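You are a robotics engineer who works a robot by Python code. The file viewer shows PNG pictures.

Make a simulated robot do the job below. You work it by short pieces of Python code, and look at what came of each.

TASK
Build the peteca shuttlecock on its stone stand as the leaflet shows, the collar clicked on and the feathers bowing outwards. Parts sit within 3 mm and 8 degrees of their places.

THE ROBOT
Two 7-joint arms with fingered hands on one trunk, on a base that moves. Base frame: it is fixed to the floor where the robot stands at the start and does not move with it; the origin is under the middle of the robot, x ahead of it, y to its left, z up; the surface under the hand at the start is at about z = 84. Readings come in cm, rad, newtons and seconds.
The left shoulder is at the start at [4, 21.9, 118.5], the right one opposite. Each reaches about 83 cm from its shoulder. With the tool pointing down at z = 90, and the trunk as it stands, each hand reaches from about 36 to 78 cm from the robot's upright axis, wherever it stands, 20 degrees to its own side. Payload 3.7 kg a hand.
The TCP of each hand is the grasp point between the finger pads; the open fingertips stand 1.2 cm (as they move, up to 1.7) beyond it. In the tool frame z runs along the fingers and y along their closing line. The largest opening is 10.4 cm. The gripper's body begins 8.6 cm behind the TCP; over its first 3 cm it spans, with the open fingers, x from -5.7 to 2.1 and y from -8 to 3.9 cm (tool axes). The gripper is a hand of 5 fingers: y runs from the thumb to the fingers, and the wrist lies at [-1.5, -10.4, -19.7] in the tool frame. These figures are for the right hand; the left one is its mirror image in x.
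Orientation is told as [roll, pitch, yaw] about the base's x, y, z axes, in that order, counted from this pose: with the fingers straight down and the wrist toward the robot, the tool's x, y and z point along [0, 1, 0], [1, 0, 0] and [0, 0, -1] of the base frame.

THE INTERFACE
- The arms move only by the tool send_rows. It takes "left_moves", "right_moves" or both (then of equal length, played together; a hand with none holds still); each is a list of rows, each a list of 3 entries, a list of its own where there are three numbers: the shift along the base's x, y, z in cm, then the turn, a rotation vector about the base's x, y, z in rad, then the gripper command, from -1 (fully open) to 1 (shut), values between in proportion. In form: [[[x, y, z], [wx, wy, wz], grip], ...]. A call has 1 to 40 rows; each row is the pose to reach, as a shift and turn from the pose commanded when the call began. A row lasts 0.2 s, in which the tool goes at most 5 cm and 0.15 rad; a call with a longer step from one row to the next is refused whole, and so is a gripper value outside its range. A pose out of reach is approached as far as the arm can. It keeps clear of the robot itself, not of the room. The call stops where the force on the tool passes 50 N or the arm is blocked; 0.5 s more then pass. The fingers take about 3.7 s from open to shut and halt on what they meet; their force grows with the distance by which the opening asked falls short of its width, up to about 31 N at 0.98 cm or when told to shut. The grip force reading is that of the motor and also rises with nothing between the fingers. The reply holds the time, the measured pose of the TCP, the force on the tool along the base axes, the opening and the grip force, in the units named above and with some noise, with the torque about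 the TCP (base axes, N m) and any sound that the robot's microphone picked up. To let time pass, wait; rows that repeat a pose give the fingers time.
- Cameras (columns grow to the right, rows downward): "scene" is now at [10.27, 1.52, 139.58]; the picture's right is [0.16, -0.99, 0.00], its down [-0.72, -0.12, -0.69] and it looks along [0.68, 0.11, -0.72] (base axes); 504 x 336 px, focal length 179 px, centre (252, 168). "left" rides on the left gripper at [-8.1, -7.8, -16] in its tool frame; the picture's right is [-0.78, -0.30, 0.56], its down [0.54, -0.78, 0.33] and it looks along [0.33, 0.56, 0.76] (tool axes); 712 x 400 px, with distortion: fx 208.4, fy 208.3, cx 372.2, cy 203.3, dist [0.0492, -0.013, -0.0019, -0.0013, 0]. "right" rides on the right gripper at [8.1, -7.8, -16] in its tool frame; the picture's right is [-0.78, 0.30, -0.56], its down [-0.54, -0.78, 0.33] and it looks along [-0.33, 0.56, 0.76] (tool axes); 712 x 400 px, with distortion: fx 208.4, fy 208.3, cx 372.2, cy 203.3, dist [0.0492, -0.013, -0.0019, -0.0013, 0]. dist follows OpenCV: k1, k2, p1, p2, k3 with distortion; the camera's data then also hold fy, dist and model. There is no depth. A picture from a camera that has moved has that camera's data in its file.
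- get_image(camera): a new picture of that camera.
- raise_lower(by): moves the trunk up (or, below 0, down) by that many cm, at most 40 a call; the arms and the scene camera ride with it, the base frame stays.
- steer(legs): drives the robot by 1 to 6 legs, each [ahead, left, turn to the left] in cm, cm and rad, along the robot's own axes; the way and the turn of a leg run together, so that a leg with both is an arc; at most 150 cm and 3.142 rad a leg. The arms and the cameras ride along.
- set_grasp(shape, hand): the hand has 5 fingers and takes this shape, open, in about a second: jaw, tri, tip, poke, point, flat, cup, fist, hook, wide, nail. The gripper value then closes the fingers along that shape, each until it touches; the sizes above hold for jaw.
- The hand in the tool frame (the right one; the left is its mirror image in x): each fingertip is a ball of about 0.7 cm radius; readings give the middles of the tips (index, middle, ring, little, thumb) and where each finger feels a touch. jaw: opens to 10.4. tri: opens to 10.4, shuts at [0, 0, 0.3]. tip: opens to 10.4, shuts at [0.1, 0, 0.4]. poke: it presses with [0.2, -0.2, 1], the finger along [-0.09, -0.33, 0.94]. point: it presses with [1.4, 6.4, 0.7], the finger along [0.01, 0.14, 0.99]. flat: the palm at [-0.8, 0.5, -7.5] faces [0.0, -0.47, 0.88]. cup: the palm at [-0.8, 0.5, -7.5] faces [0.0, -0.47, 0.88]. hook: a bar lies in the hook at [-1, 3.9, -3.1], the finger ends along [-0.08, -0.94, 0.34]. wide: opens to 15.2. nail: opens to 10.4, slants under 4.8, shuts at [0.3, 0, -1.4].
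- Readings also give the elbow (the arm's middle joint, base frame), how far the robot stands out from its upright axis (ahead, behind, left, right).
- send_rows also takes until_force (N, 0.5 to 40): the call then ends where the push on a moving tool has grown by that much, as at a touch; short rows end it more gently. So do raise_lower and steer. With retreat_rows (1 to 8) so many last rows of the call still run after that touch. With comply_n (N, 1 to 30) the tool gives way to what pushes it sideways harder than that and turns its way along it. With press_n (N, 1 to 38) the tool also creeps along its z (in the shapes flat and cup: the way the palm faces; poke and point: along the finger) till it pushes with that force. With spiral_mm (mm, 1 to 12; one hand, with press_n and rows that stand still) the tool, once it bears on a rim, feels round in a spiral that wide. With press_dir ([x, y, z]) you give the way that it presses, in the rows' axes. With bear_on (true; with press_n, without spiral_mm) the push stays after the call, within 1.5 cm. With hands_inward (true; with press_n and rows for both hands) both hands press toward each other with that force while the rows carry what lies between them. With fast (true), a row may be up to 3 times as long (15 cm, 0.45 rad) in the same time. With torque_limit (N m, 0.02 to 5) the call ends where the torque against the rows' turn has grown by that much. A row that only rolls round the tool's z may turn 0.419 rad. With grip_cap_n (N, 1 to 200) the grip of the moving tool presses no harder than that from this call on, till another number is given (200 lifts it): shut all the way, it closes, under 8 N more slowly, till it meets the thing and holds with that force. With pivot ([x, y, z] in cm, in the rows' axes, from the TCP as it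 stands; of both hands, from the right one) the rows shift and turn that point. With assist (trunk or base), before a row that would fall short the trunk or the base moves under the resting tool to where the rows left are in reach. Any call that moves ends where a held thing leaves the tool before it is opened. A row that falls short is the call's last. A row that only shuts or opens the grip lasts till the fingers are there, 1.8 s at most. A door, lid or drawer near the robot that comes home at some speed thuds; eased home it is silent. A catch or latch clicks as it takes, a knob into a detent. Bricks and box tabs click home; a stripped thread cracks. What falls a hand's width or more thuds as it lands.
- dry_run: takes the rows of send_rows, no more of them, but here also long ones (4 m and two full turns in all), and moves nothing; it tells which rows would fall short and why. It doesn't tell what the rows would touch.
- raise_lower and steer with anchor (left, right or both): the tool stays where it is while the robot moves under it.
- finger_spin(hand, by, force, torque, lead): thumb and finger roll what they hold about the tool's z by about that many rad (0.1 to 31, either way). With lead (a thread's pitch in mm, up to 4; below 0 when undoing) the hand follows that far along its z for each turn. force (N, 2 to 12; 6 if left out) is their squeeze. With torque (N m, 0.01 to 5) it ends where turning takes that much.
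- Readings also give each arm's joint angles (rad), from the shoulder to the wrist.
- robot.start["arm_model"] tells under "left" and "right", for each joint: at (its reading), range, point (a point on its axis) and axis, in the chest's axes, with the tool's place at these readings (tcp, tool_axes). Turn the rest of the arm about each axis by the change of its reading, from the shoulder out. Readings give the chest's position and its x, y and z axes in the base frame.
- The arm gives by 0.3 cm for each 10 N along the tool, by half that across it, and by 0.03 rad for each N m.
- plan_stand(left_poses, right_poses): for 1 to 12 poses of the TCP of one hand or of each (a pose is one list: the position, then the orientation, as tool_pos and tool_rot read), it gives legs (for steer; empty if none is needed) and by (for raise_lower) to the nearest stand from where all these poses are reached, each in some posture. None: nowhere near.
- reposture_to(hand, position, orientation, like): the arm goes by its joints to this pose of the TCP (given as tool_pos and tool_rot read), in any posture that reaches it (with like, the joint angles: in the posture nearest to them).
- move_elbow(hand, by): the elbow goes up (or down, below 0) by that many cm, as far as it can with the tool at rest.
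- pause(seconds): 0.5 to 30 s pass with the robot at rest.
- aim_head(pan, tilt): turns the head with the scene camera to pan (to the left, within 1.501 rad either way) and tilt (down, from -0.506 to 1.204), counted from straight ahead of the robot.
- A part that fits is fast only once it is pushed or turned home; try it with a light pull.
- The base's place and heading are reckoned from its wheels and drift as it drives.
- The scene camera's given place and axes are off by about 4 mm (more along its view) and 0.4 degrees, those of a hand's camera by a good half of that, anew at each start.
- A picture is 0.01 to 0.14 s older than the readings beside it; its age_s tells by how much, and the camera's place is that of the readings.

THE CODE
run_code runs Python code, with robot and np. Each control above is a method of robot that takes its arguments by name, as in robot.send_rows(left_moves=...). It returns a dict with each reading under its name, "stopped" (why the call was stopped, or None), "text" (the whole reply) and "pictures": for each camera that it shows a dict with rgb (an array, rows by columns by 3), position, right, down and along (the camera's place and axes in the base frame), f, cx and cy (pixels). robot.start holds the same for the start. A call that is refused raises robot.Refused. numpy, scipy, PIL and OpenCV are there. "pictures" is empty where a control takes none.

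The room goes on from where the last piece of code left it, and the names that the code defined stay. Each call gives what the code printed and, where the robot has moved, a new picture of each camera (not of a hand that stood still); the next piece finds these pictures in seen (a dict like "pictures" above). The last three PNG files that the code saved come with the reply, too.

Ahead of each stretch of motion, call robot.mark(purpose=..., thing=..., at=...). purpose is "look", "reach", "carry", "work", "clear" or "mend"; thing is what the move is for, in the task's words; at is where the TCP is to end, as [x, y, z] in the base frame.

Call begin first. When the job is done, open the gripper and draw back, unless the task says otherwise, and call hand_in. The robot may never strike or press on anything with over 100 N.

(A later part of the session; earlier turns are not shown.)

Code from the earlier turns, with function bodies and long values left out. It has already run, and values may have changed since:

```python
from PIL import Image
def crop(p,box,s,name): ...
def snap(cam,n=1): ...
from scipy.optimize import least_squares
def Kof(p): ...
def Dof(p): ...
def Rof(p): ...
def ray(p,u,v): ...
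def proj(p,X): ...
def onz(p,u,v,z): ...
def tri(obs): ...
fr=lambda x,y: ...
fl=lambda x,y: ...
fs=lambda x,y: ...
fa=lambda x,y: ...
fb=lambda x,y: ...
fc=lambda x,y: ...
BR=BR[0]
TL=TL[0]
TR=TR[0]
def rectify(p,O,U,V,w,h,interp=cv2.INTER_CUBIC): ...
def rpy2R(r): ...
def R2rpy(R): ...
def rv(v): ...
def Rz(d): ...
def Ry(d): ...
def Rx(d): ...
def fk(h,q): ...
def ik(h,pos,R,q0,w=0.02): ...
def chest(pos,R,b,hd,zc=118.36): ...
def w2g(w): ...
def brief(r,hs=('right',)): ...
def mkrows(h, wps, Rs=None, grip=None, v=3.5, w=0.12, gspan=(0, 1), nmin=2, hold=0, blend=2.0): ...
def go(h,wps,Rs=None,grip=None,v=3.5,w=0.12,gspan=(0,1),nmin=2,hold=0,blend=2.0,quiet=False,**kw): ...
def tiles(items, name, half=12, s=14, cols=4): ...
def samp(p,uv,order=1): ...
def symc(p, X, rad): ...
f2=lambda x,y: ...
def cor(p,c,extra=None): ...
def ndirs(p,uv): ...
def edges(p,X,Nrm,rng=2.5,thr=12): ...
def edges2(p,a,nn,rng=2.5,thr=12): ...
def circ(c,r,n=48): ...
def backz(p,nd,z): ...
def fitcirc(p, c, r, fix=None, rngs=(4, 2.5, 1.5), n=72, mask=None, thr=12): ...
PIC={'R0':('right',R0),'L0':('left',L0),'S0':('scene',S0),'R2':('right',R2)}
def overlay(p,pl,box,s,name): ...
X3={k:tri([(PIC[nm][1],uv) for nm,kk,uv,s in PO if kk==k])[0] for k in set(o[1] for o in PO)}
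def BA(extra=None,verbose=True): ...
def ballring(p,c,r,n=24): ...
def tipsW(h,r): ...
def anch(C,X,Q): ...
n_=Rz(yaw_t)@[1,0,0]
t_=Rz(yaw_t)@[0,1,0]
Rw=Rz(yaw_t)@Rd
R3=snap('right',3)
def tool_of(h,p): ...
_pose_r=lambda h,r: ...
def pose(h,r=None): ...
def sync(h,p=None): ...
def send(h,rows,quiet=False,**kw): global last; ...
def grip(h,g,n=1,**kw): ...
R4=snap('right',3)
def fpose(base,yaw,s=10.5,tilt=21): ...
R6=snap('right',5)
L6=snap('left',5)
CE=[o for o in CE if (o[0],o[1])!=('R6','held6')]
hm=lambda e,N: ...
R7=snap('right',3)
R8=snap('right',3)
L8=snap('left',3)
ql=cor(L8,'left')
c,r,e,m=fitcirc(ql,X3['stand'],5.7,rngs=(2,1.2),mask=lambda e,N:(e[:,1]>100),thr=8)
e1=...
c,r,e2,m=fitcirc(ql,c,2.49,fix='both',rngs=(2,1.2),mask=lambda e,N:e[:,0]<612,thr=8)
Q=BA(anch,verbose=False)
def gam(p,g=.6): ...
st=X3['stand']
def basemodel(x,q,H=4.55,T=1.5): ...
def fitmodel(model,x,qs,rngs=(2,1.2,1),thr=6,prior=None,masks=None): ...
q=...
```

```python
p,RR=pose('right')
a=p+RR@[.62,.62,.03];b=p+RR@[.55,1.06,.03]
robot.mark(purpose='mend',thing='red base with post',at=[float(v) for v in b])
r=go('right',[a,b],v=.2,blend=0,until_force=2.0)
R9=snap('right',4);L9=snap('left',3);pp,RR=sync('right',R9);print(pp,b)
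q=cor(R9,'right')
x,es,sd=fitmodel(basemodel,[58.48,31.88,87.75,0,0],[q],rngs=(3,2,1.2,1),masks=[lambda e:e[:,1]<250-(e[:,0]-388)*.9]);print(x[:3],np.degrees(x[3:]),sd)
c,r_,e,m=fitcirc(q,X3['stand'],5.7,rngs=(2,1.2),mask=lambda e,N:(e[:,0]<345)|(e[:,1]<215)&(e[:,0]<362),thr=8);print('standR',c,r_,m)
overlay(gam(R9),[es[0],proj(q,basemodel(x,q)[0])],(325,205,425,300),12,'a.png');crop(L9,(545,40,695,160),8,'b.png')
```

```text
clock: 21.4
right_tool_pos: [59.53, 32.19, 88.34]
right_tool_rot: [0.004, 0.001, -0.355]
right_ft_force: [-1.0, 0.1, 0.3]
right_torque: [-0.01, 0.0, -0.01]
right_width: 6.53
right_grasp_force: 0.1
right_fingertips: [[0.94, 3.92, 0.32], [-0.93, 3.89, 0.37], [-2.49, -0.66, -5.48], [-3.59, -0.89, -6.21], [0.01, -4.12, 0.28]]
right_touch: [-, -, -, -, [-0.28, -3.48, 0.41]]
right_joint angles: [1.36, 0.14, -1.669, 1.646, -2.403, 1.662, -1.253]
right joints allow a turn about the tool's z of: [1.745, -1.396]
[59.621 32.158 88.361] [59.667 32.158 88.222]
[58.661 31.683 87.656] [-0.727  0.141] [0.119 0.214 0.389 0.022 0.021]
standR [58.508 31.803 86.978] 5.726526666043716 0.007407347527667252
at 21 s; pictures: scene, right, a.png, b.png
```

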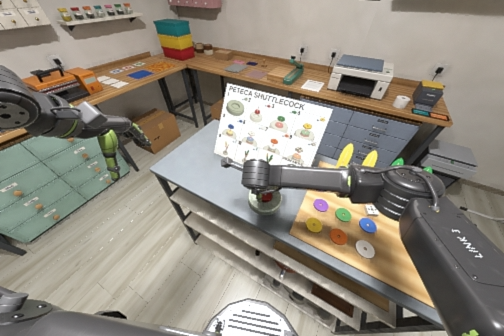

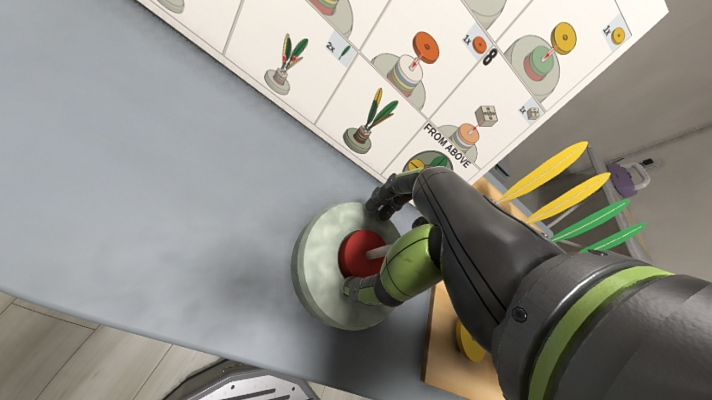

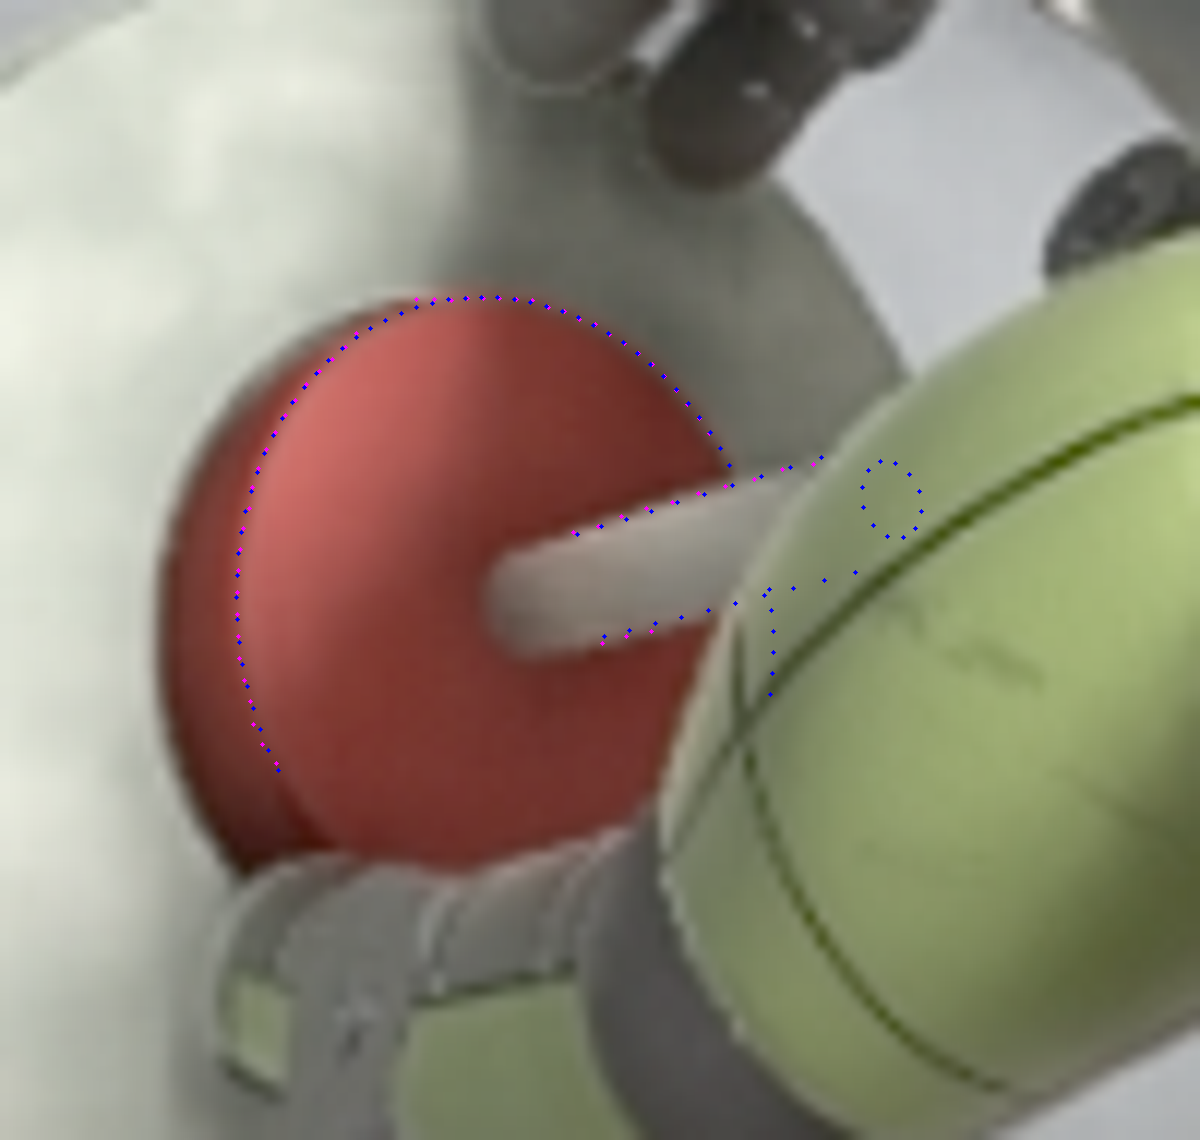

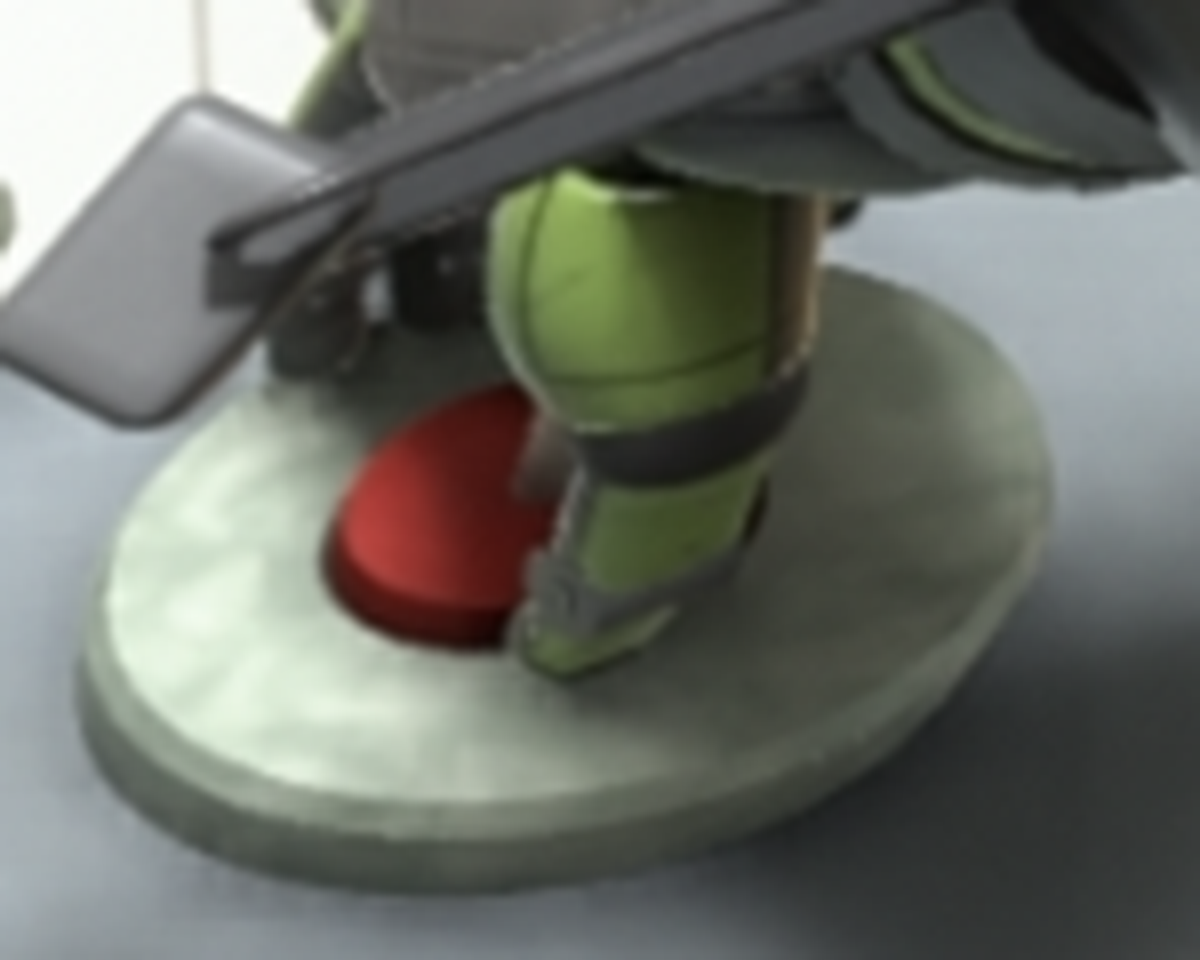

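```python
p,RR=pose('right');g=X3['green']
robot.mark(purpose='reach',thing='green disc',at=[float(g[0]),float(g[1]),86.1])
r=go('right',[[58.7,31.9,90],[58.4,31.5,95],[57.8,25,95],[g[0],g[1]+1,91],[g[0],g[1],88.3]],[None,None,Rw,Rw,Rw],w2g(6.5),v=3.5,blend=1.5,quiet=True)
Ra=snap('right',4);La=snap('left',4);Sa=snap('scene',3);pp,RR=sync('right',Ra);print(pp,R2rpy(RR),r['right_joint angles'])
q=cor(Ra,'right')
dm=lambda e,N:(e[:,1]<250-(e[:,0]-388)*.9)&(e[:,1]<275)&(e[:,0]<381)|(e[:,1]<240)
c,r_,e,m=fitcirc(q,g,2.49,rngs=(3,2,1.2),mask=dm,thr=8);print(c,r_,m,g)
overlay(Ra,[e],(320,190,430,310),8,'a.png')
ql=cor(La,'left');c2,r2,e2,m=fitcirc(ql,X3['stand'],5.7,rngs=(2,1.2),thr=8);print(c2,r2)
overlay(La,[e2,proj(ql,circ(c2+[0,0,.75],2.49)[0]),proj(ql,c2+np.outer(.75+np.arange(10)*.505,[0,0,1]))],(545,40,695,160),8,'b.png')
```

```text
[56.11   5.255 88.132] [ 0.001 -0.001 -0.355] [1.414, 1.005, -1.778, 2.159, -2.498, 1.372, -1.449]
[56.091  5.216 86.052] 2.476332870795317 0.008369013812205894 [56.076  5.287 86.052]
[58.367 32.057 86.978] 5.677811844533462
at 24 s; pictures: scene, right, a.png, b.png
```

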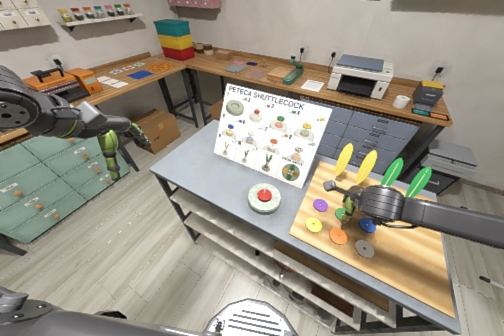

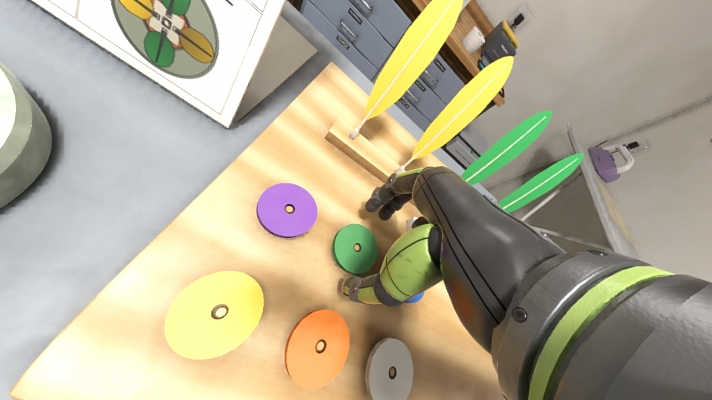

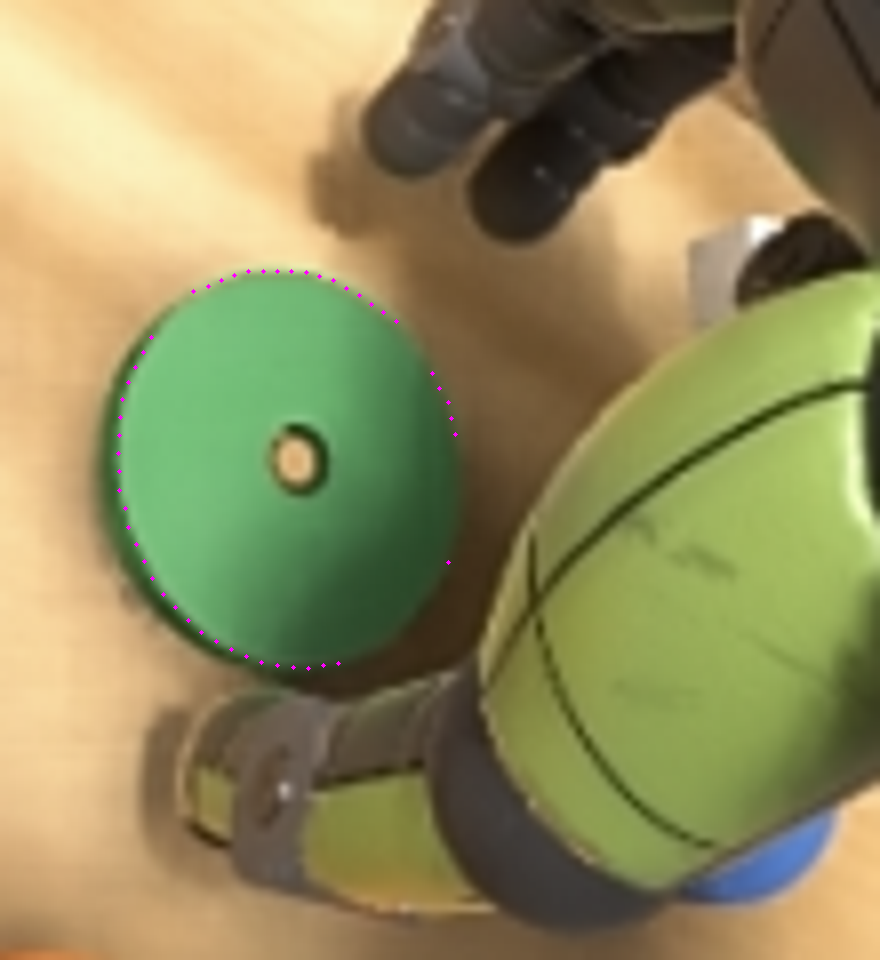

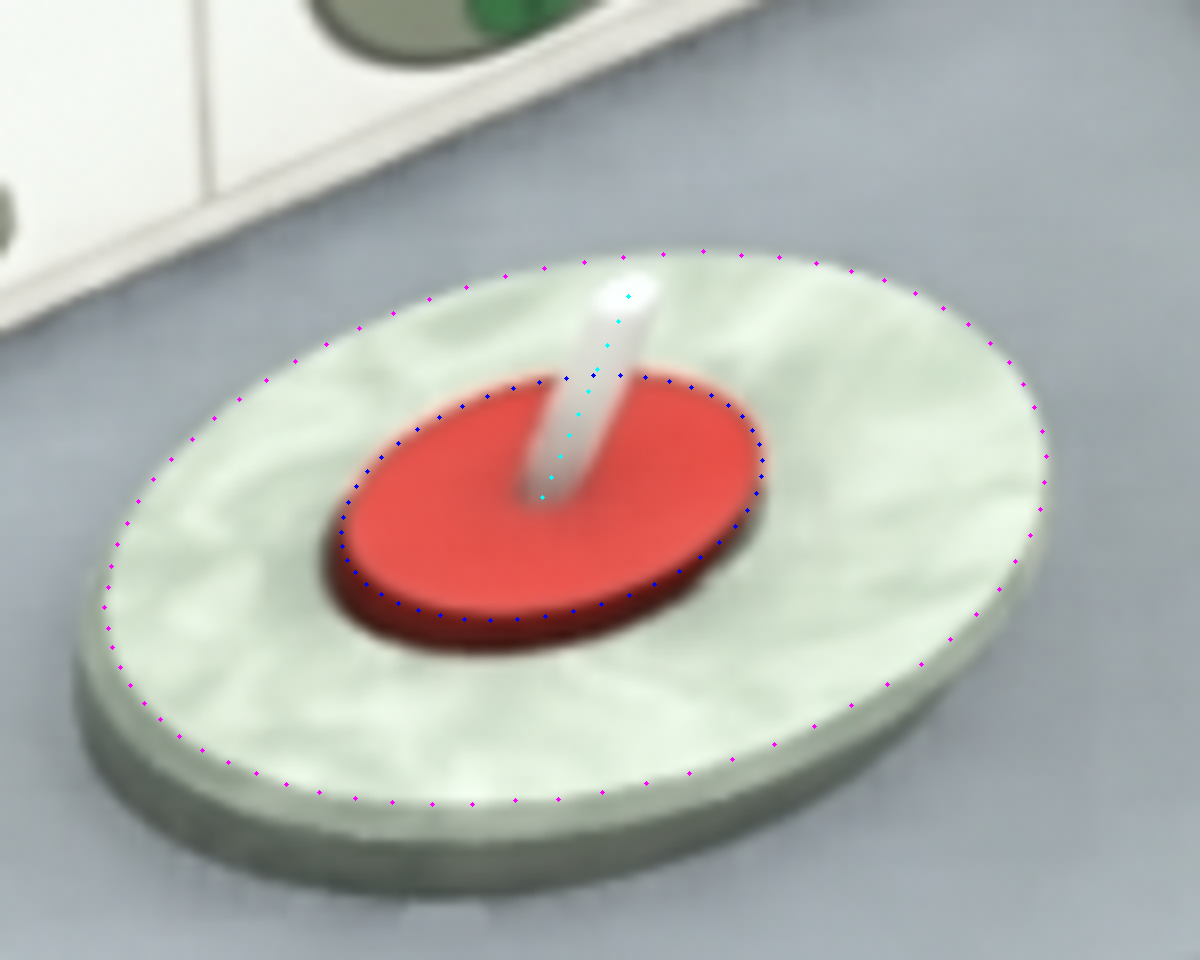

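```python
PIC['Ra']=('right',Ra);CE.append(('Ra','green',e))
for k in ['purple','yellow']:
    cc,r_,ee,m=fitcirc(q,X3[k],2.49,rngs=(2,1.2));CE.append(('Ra',k,ee));print(k,cc,r_)
post=np.array([58.47,31.9,92.33])
def pick_disc(c,name,zt=86.1):
    tg=np.array([c[0],c[1],zt])+.08*t_+.05*n_
    robot.mark(purpose='reach',thing=name+' disc',at=[float(v) for v in tg])
    r=go('right',[tg],[Rw],v=.9,quiet=True)
    if r['stopped']: return False
    r=grip('right',1,2,grip_cap_n=10,quiet=True);print(r['right_tool_pos'],tg,r['right_width'],r.get('right_touch'),r.get('right_mean force'))
    t=r.get('right_touch')
    return bool(t and t[0] and t[1] and t[4] and 3.6<r['right_width']<5)
def carry_disc(name):
    p,_=pose('right');tg=post+.08*t_+.05*n_+[0,0,1.5]
    robot.mark(purpose='carry',thing=name+' disc',at=[float(v) for v in tg])
    d=tg-p;d[2]=0;d/=np.linalg.norm(d)
    r=go('right',[p+[0,0,3],p+[0,0,6.5]+3*d,tg-6*d+[0,0,1.2],tg+[0,0,.6],tg],[None,Rw,Rw,Rw,Rw],v=3,blend=1.2,quiet=True)
    print(r['right_width'],r.get('right_touch'))
if pick_disc(c,'green'):
    Rg=snap('right',2)
    carry_disc('green')
Rb=snap('right',4);Lb=snap('left',4);pp,RR=sync('right',Rb);print(pp)
crop(gam(Rb,.8),(280,185,430,320),8,'a.png');crop(gam(Lb,.8),(545,30,695,160),8,'b.png')
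```

```text
purple [58.681 12.2   86.051] 2.478789862061223
yellow [50.813 15.202 86.055] 2.4829474649471437
[56.2, 5.21, 86.19] [56.166  5.274 86.1  ] 4.01 [[0.58, 2.17, 0.49], [-0.85, 2.25, 0.42], None, None, [0.02, -2.59, 0.32]] [0.1, -0.23, 0.18]
3.96 [[0.66, 1.99, 0.39], [-0.76, 2.2, 0.46], None, None, [-0.08, -2.5, 0.29]]
[58.576 31.98  93.872]
at 31 s; pictures: scene, right, a.png, b.png
```

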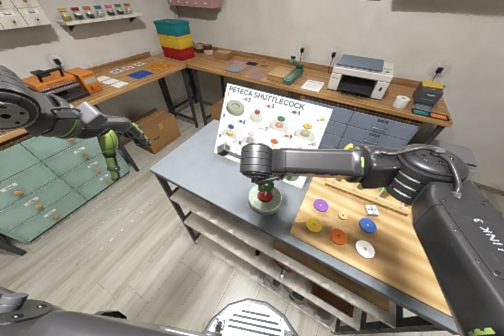

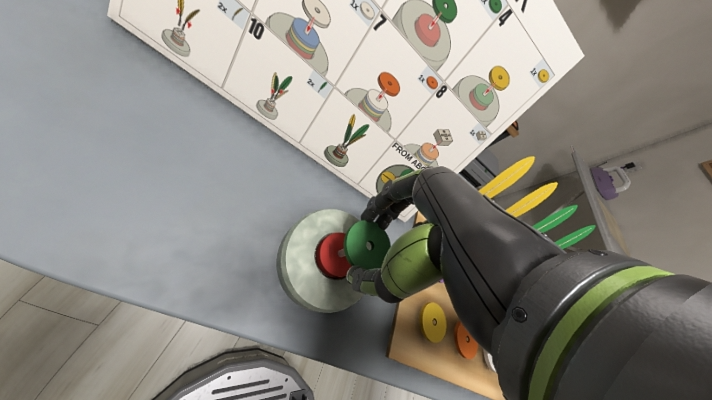

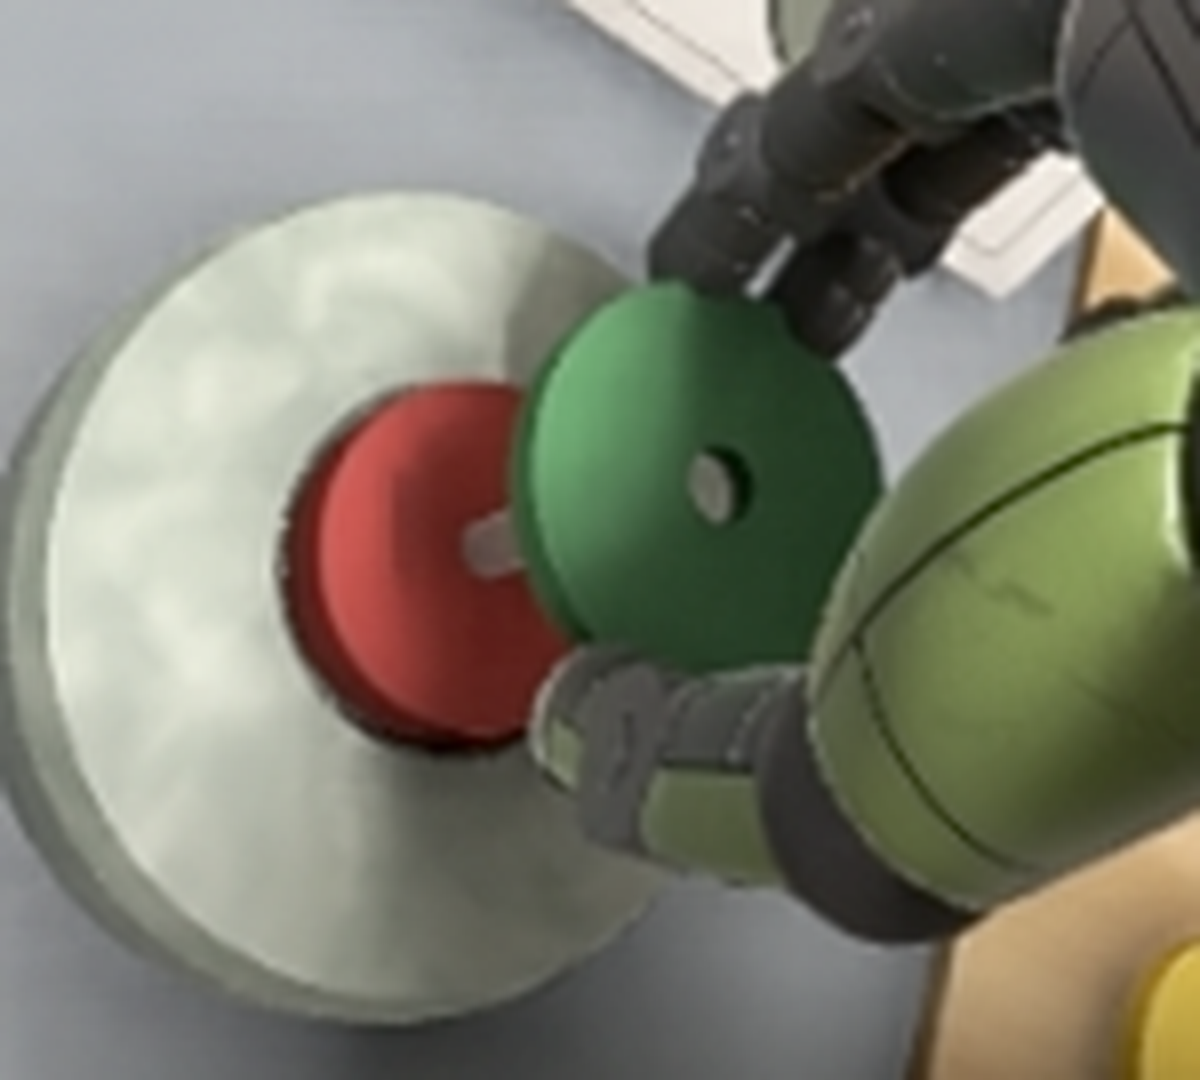

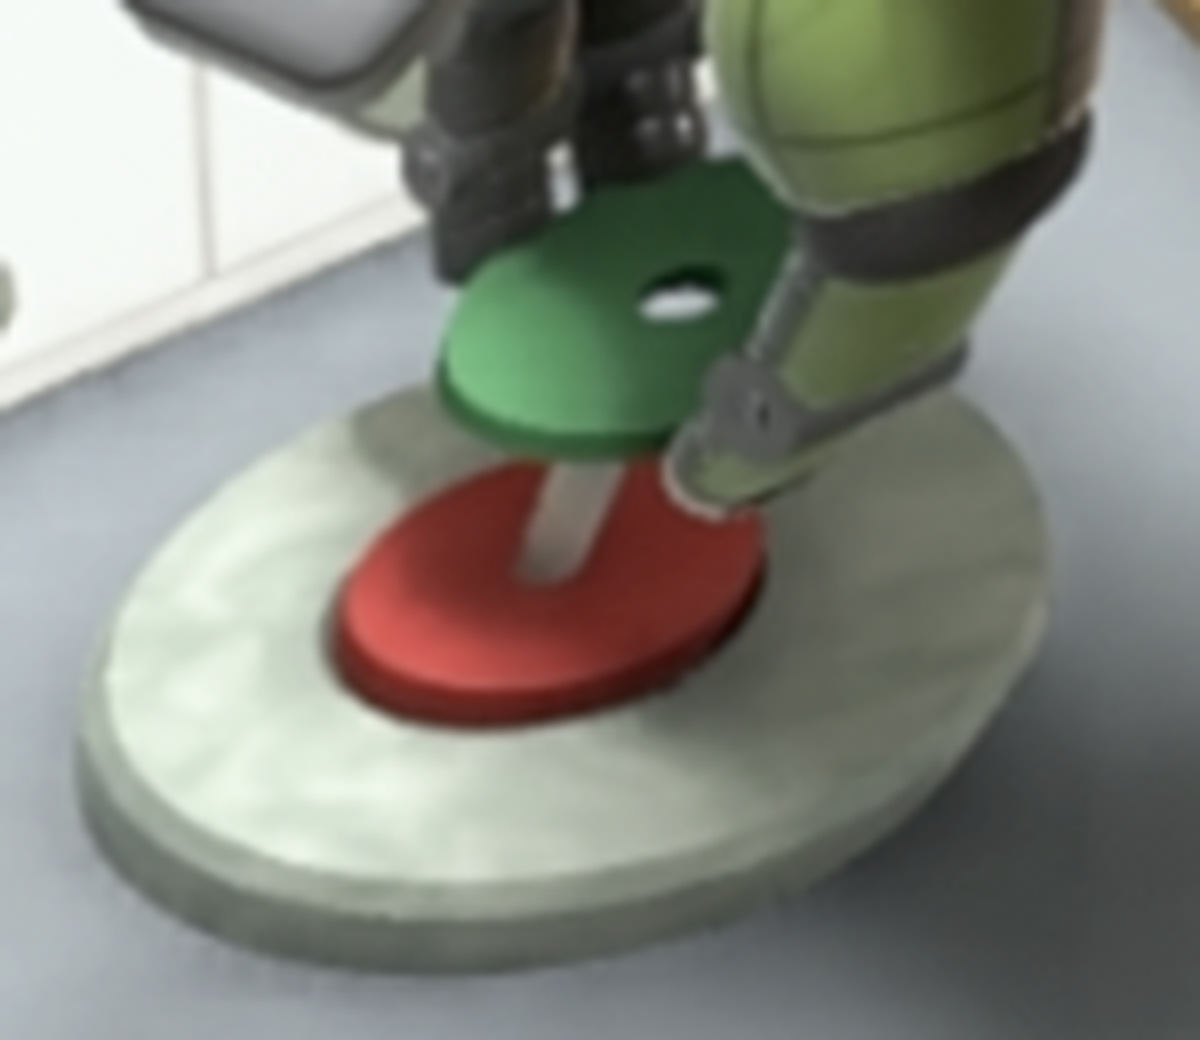

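```python
ZS=86.98
def discmodel(x,q):
    c=np.array(x[:3]);M=rv([x[3],x[4],0]);X,N=circ([0,0,0],2.48,72);X2,N2=circ([0,0,0],.47,16)
    X=np.vstack([X,X2]);T=np.cross([0,0,1.],np.vstack([N,N2]));return X@M.T+c,T@M.T
def shifted(q,d): q=dict(q);q['position']=q['position']+d;return q
def standfit(pR,pL,thr=8):
    q=cor(pR,'right');ql=cor(pL,'left')
    c,r,e,m=fitcirc(q,[58.47,31.9,ZS],5.7,fix='r',rngs=(3,2,1.2),mask=lambda e,N:(e[:,0]<345)|(e[:,1]<215)&(e[:,0]<358)|(e[:,1]>298),thr=thr)
    c2,r2,e2,m=fitcirc(ql,[58.4,32,c[2]],5.68,fix='both',rngs=(3,2,1.2),mask=lambda e,N:(e[:,1]>100)|(e[:,0]<585),thr=thr)
    return q,shifted(ql,c-c2),c,e,e2
heldmask=lambda e:((e[:,1]<262)&(e[:,0]<380)|(e[:,1]<245))&~((e[:,1]<231)&(e[:,0]>365))
def measure_disc(pR,pL,ztop):
    q,ql,cs,e,e2=standfit(pR,pL);pp,RR=tool_of('right',pR)
    cb,rb,eb,m=fitcirc(q,[cs[0],cs[1],cs[2]+ztop],2.49,fix='both',rngs=(1.5,1),mask=lambda e,N:e[:,0]<342,thr=8)
    x,es,sd=fitmodel(discmodel,[*(pp+RR@[-.08,-.05,.1]),0,0],[q,ql],rngs=(2.5,1.5,1),masks=[heldmask,lambda e:(e[:,0]<627)&(e[:,1]>67)])
    print('stand',cs,'stack',cb,'held',x[:3],'tilt',np.degrees(x[3:]),'sd',sd[:3],'in tool',RR.T@(x[:3]-pp))
    overlay(gam(pR,.8),[es[0],proj(q,discmodel(x,q)[0]),e,eb],(270,195,410,320),8,'a.png');overlay(gam(pL,.8),[es[1],proj(ql,discmodel(x,ql)[0]),e2,proj(ql,circ(cb,2.49)[0])],(545,30,695,160),7,'b.png')
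    return cs,cb,x
cs,cb,x=measure_disc(Rb,Lb,.8)
```

```text
stand [58.523 31.894 87.091] stack [58.579 31.844 87.891] held [58.395 31.758 93.865] tilt [0.009 1.165] sd [0.025 0.035 0.056] in tool [-0.271 -0.093  0.006]
at 31 s; pictures: a.png, b.png
```

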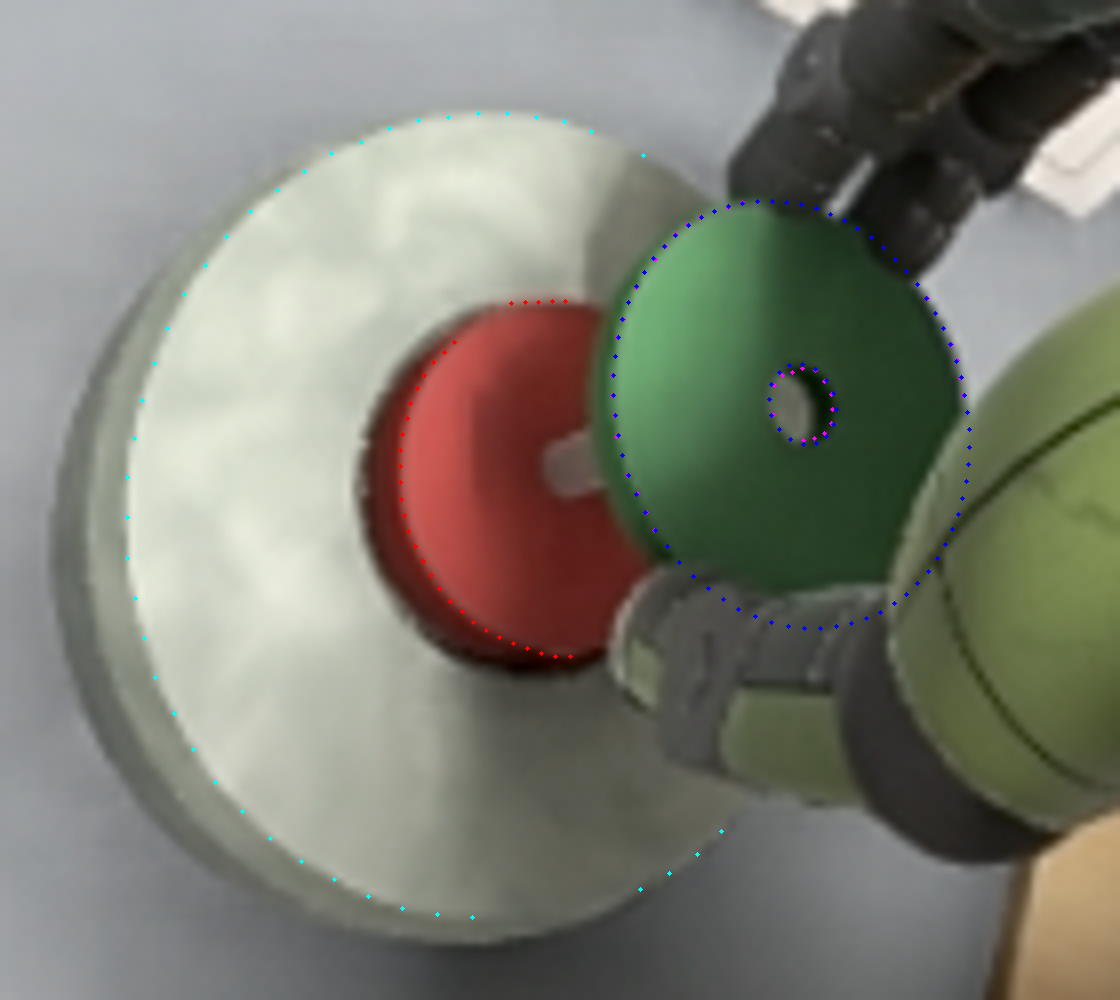

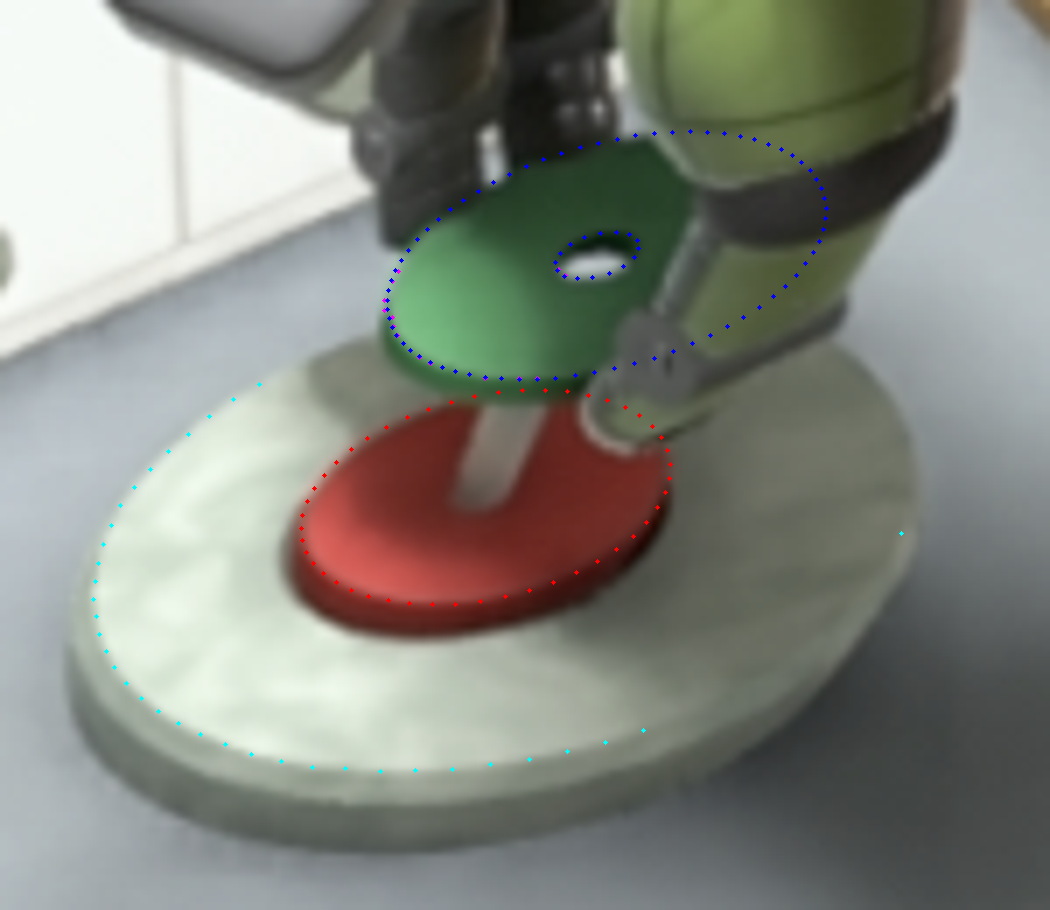

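```python
def thread(d,zend,name,uf=3):
    p,_=pose('right');a=p+[d[0],d[1],-.45];b=np.array([a[0],a[1],zend])
    robot.mark(purpose='carry',thing=name,at=[float(v) for v in b])
    zs=[-.2,-.45,-.7,-.95,-1.2,-1.5];L=zend-p[2]
    while zs[-1]-.5>L+.6: zs.append(zs[-1]-.5)
    while zs[-1]>L+1e-6: zs.append(max(L,zs[-1]-.22))
    rows=[[[float(d[0])*(1 if i else .7),float(d[1])*(1 if i else .7),float(z)],[0,0,0],1.] for i,z in enumerate(zs)]
    r=send('right',rows,until_force=uf);print('aim',b);return r
r=thread(cb-x[:3],88.25,'green disc')
Rc=snap('right',3);Lc=snap('left',3);pp,RR=sync('right',Rc);print(pp)
crop(gam(Rc,.8),(280,185,430,320),7,'a.png');crop(gam(Lc,.8),(545,30,695,160),7,'b.png')
```

```text
clock: 34.5
right_tool_pos: [58.69, 32.09, 88.6]
right_tool_rot: [-0.002, -0.003, -0.352]
right_ft_force: [-0.2, 0.9, 1.2]
right_torque: [0.0, 0.02, 0.0]
right_width: 3.85
right_grasp_force: 9.6
right_fingertips: [[0.87, 2.5, 0.4], [-1.01, 2.58, 0.42], [-2.5, -0.43, -6.63], [-3.69, -0.58, -7.13], [0.0, -3.12, 0.35]]
right_touch: [[0.69, 1.99, 0.47], [-0.92, 2.2, 0.35], -, -, [0.04, -2.44, 0.43]]
right_joint angles: [1.422, 0.133, -1.737, 1.681, -2.342, 1.648, -1.185]
right joints allow a turn about the tool's z of: [2.094, -1.396]
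stopped in row 16 (right hand): the force on the tool changed by as much as was asked; the commanded pose now lies on the row's line, as far along as the tool got
aim [58.761 32.066 88.25 ]
[58.721 32.138 88.537]
at 34 s; pictures: scene, right, a.png, b.png
```

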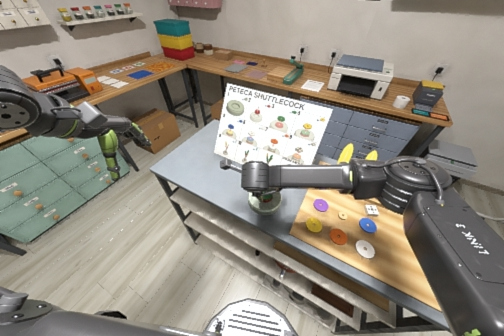

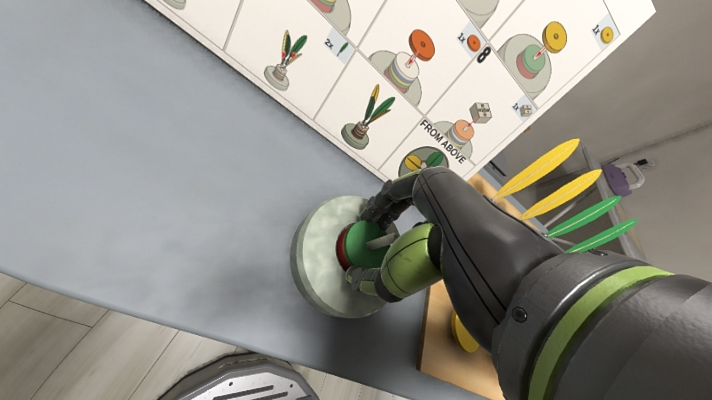

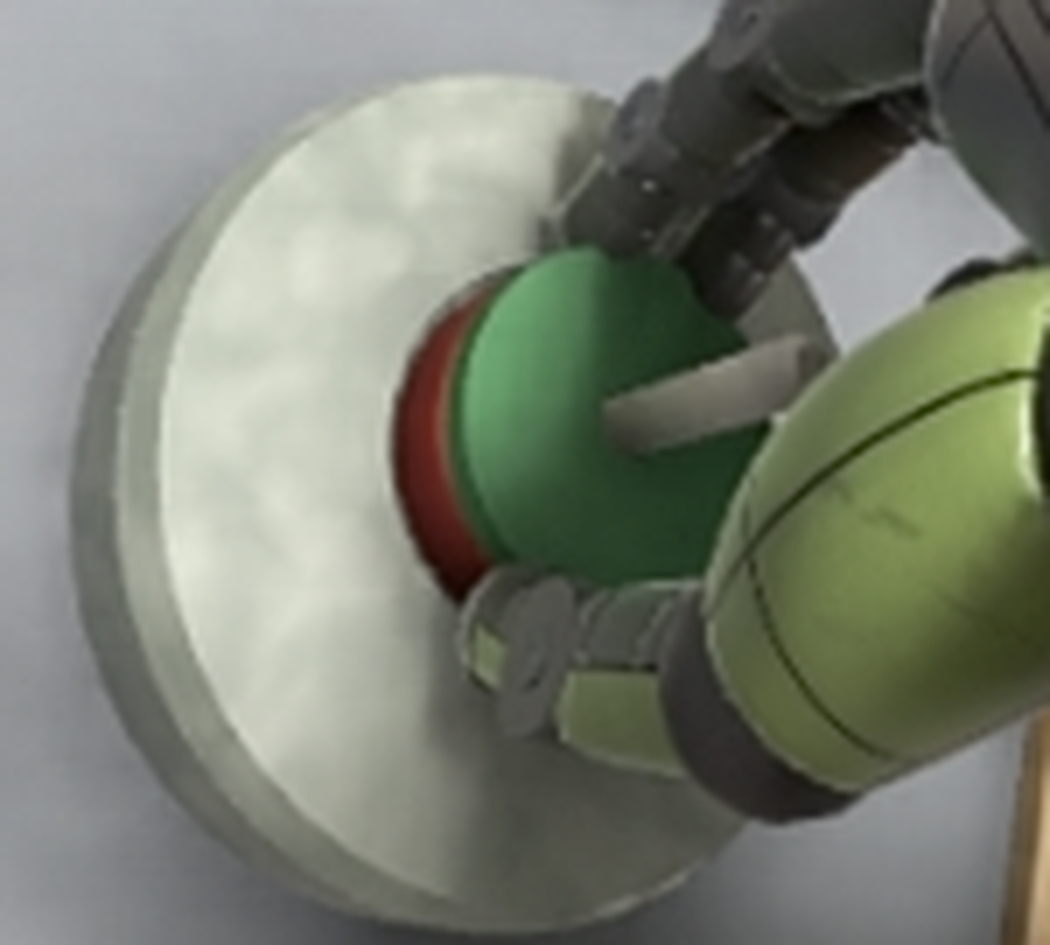

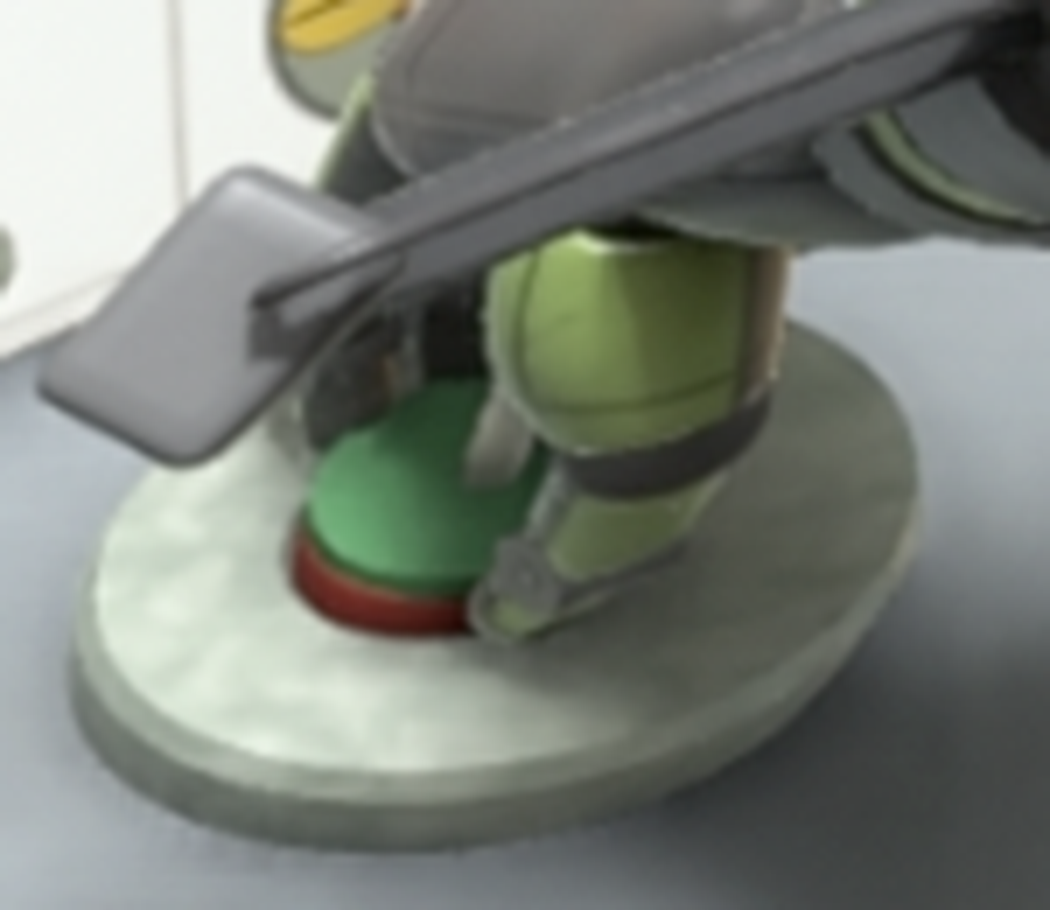

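```python
def release_and_goto(name,nxt,c,zh=88.3,R=None,wd=6.5):
    R=Rw if R is None else R
    p,_=pose('right')
    robot.mark(purpose='clear',thing=name,at=[float(p[0]),float(p[1]),95.])
    r=send('right',[[[0,0,0],[0,0,0],w2g(6.5)]],quiet=True);print(r['right_width'],r.get('right_touch'))
    robot.mark(purpose='reach',thing=nxt,at=[float(c[0]),float(c[1]),86.1])
    tg=np.array([c[0],c[1],zh])+.08*t_+.05*n_;d=tg-p;d[2]=0;d/=np.linalg.norm(d);top=np.array([p[0],p[1],95.])
    r=go('right',[top,top+5*d,tg-1*d+[0,0,3],tg],[None,None,R,R],w2g(wd),v=3.5,blend=1.5,quiet=True,gspan=(.4,.7))
def look_disc(k):
    global Ra,La
    Ra=snap('right',3);La=snap('left',3);pp,RR=sync('right',Ra);q=cor(Ra,'right')
    uv=symc(q,X3[k],.9);c0=onz(q,*uv,X3[k][2])
    c,r_,e,m=fitcirc(q,c0,2.48,fix='both',rngs=(1.5,1.),mask=dm,thr=6);print(pp,c,m,c0,X3[k])
    overlay(Ra,[e,proj(q,circ(c,.47,16)[0])],(320,190,430,310),6,'a.png');crop(La,(545,30,695,160),6,'b.png');return c
release_and_goto('green disc','yellow disc',np.array([50.81,15.2,86]))
c=look_disc('yellow')
```

```text
6.62 None
[50.759 15.13  88.364] [50.704 15.198 86.055] 0.03046765720656186 [50.672 15.154 86.055] [50.78  15.327 86.055]
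at 38 s; pictures: scene, right, a.png, b.png
```

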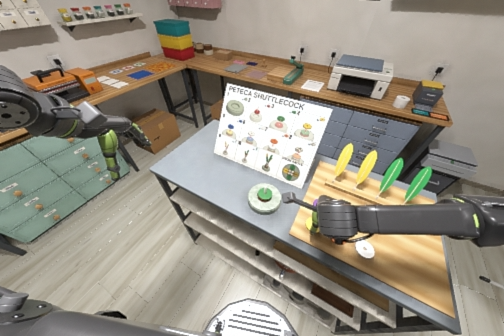

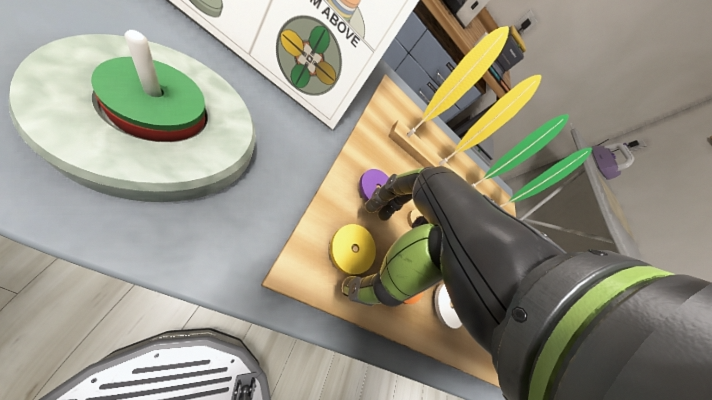

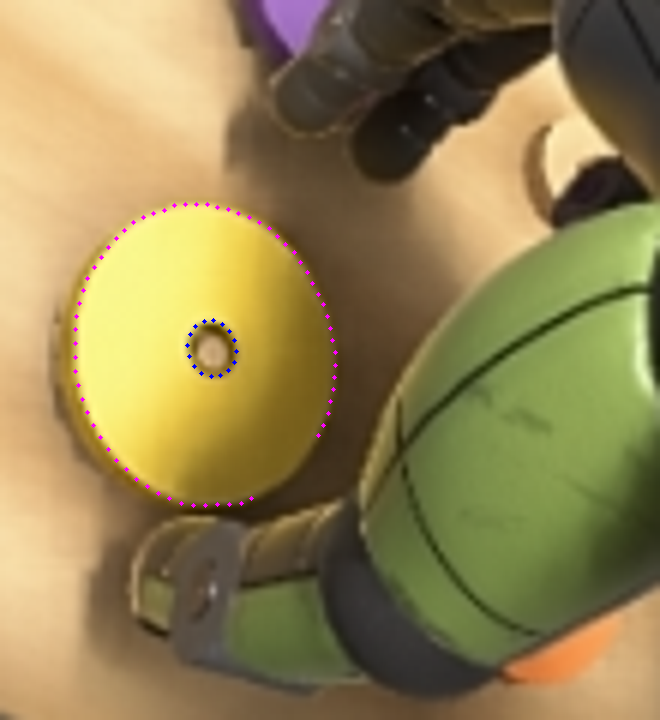

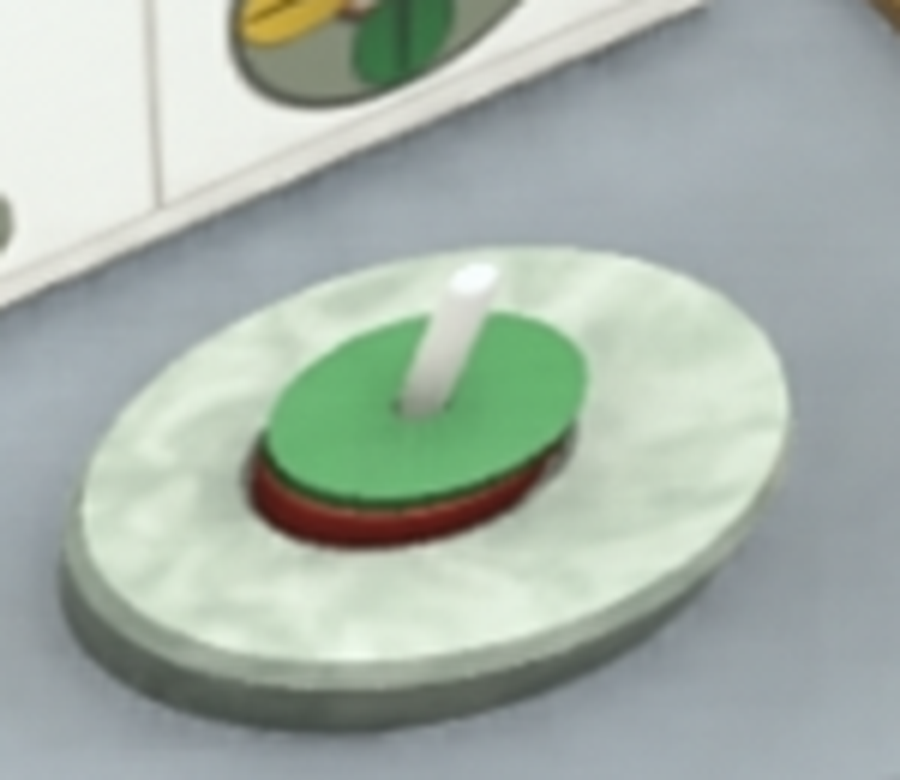

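```python
q=cor(Ra,'right');ql=cor(La,'left')
cs1,r_,e,m=fitcirc(q,[58.5,31.9,87.0],5.7,rngs=(4,2,1.2),thr=8);print('stand',cs1,r_,m)
cs2,r_,e2,m=fitcirc(ql,[58.4,32,87.0],5.7,rngs=(3,2,1.2),thr=8);print('standL',cs2,r_,m)
cg,r_,eg,m=fitcirc(q,cs1+[0,0,1.4],2.48,rngs=(4,2,1.2),thr=8);print('green',cg,r_,m)
cg2,r_,eg2,m=fitcirc(ql,cs2+[0,0,1.4],2.48,rngs=(3,2,1.2),thr=8);print('greenL',cg2,r_,m)
ax=lambda c:c+np.outer(.8+np.arange(10)*.505,[0,0,1])
overlay(Ra,[e,eg,proj(q,circ(cs1+[0,0,.8],2.49)[0]),proj(q,ax(cs1))],(70,20,230,160),9,'a.png')
overlay(La,[e2,eg2,proj(ql,circ(cs2+[0,0,.8],2.49)[0]),proj(ql,ax(cs2))],(570,60,660,135),14,'b.png')
Rd1,Ld1=Ra,La
```

```text
stand [58.373 31.825 87.   ] 5.688897329134345 0.01082200378377074
standL [58.384 31.992 87.   ] 5.687324032358824 0.009772882405663097
green [58.529 31.764 88.4  ] 2.507002126467296 0.005561391104760061
greenL [58.515 31.846 88.4  ] 2.498633723738383 0.013239222490684988
at 38 s; pictures: a.png, b.png
```

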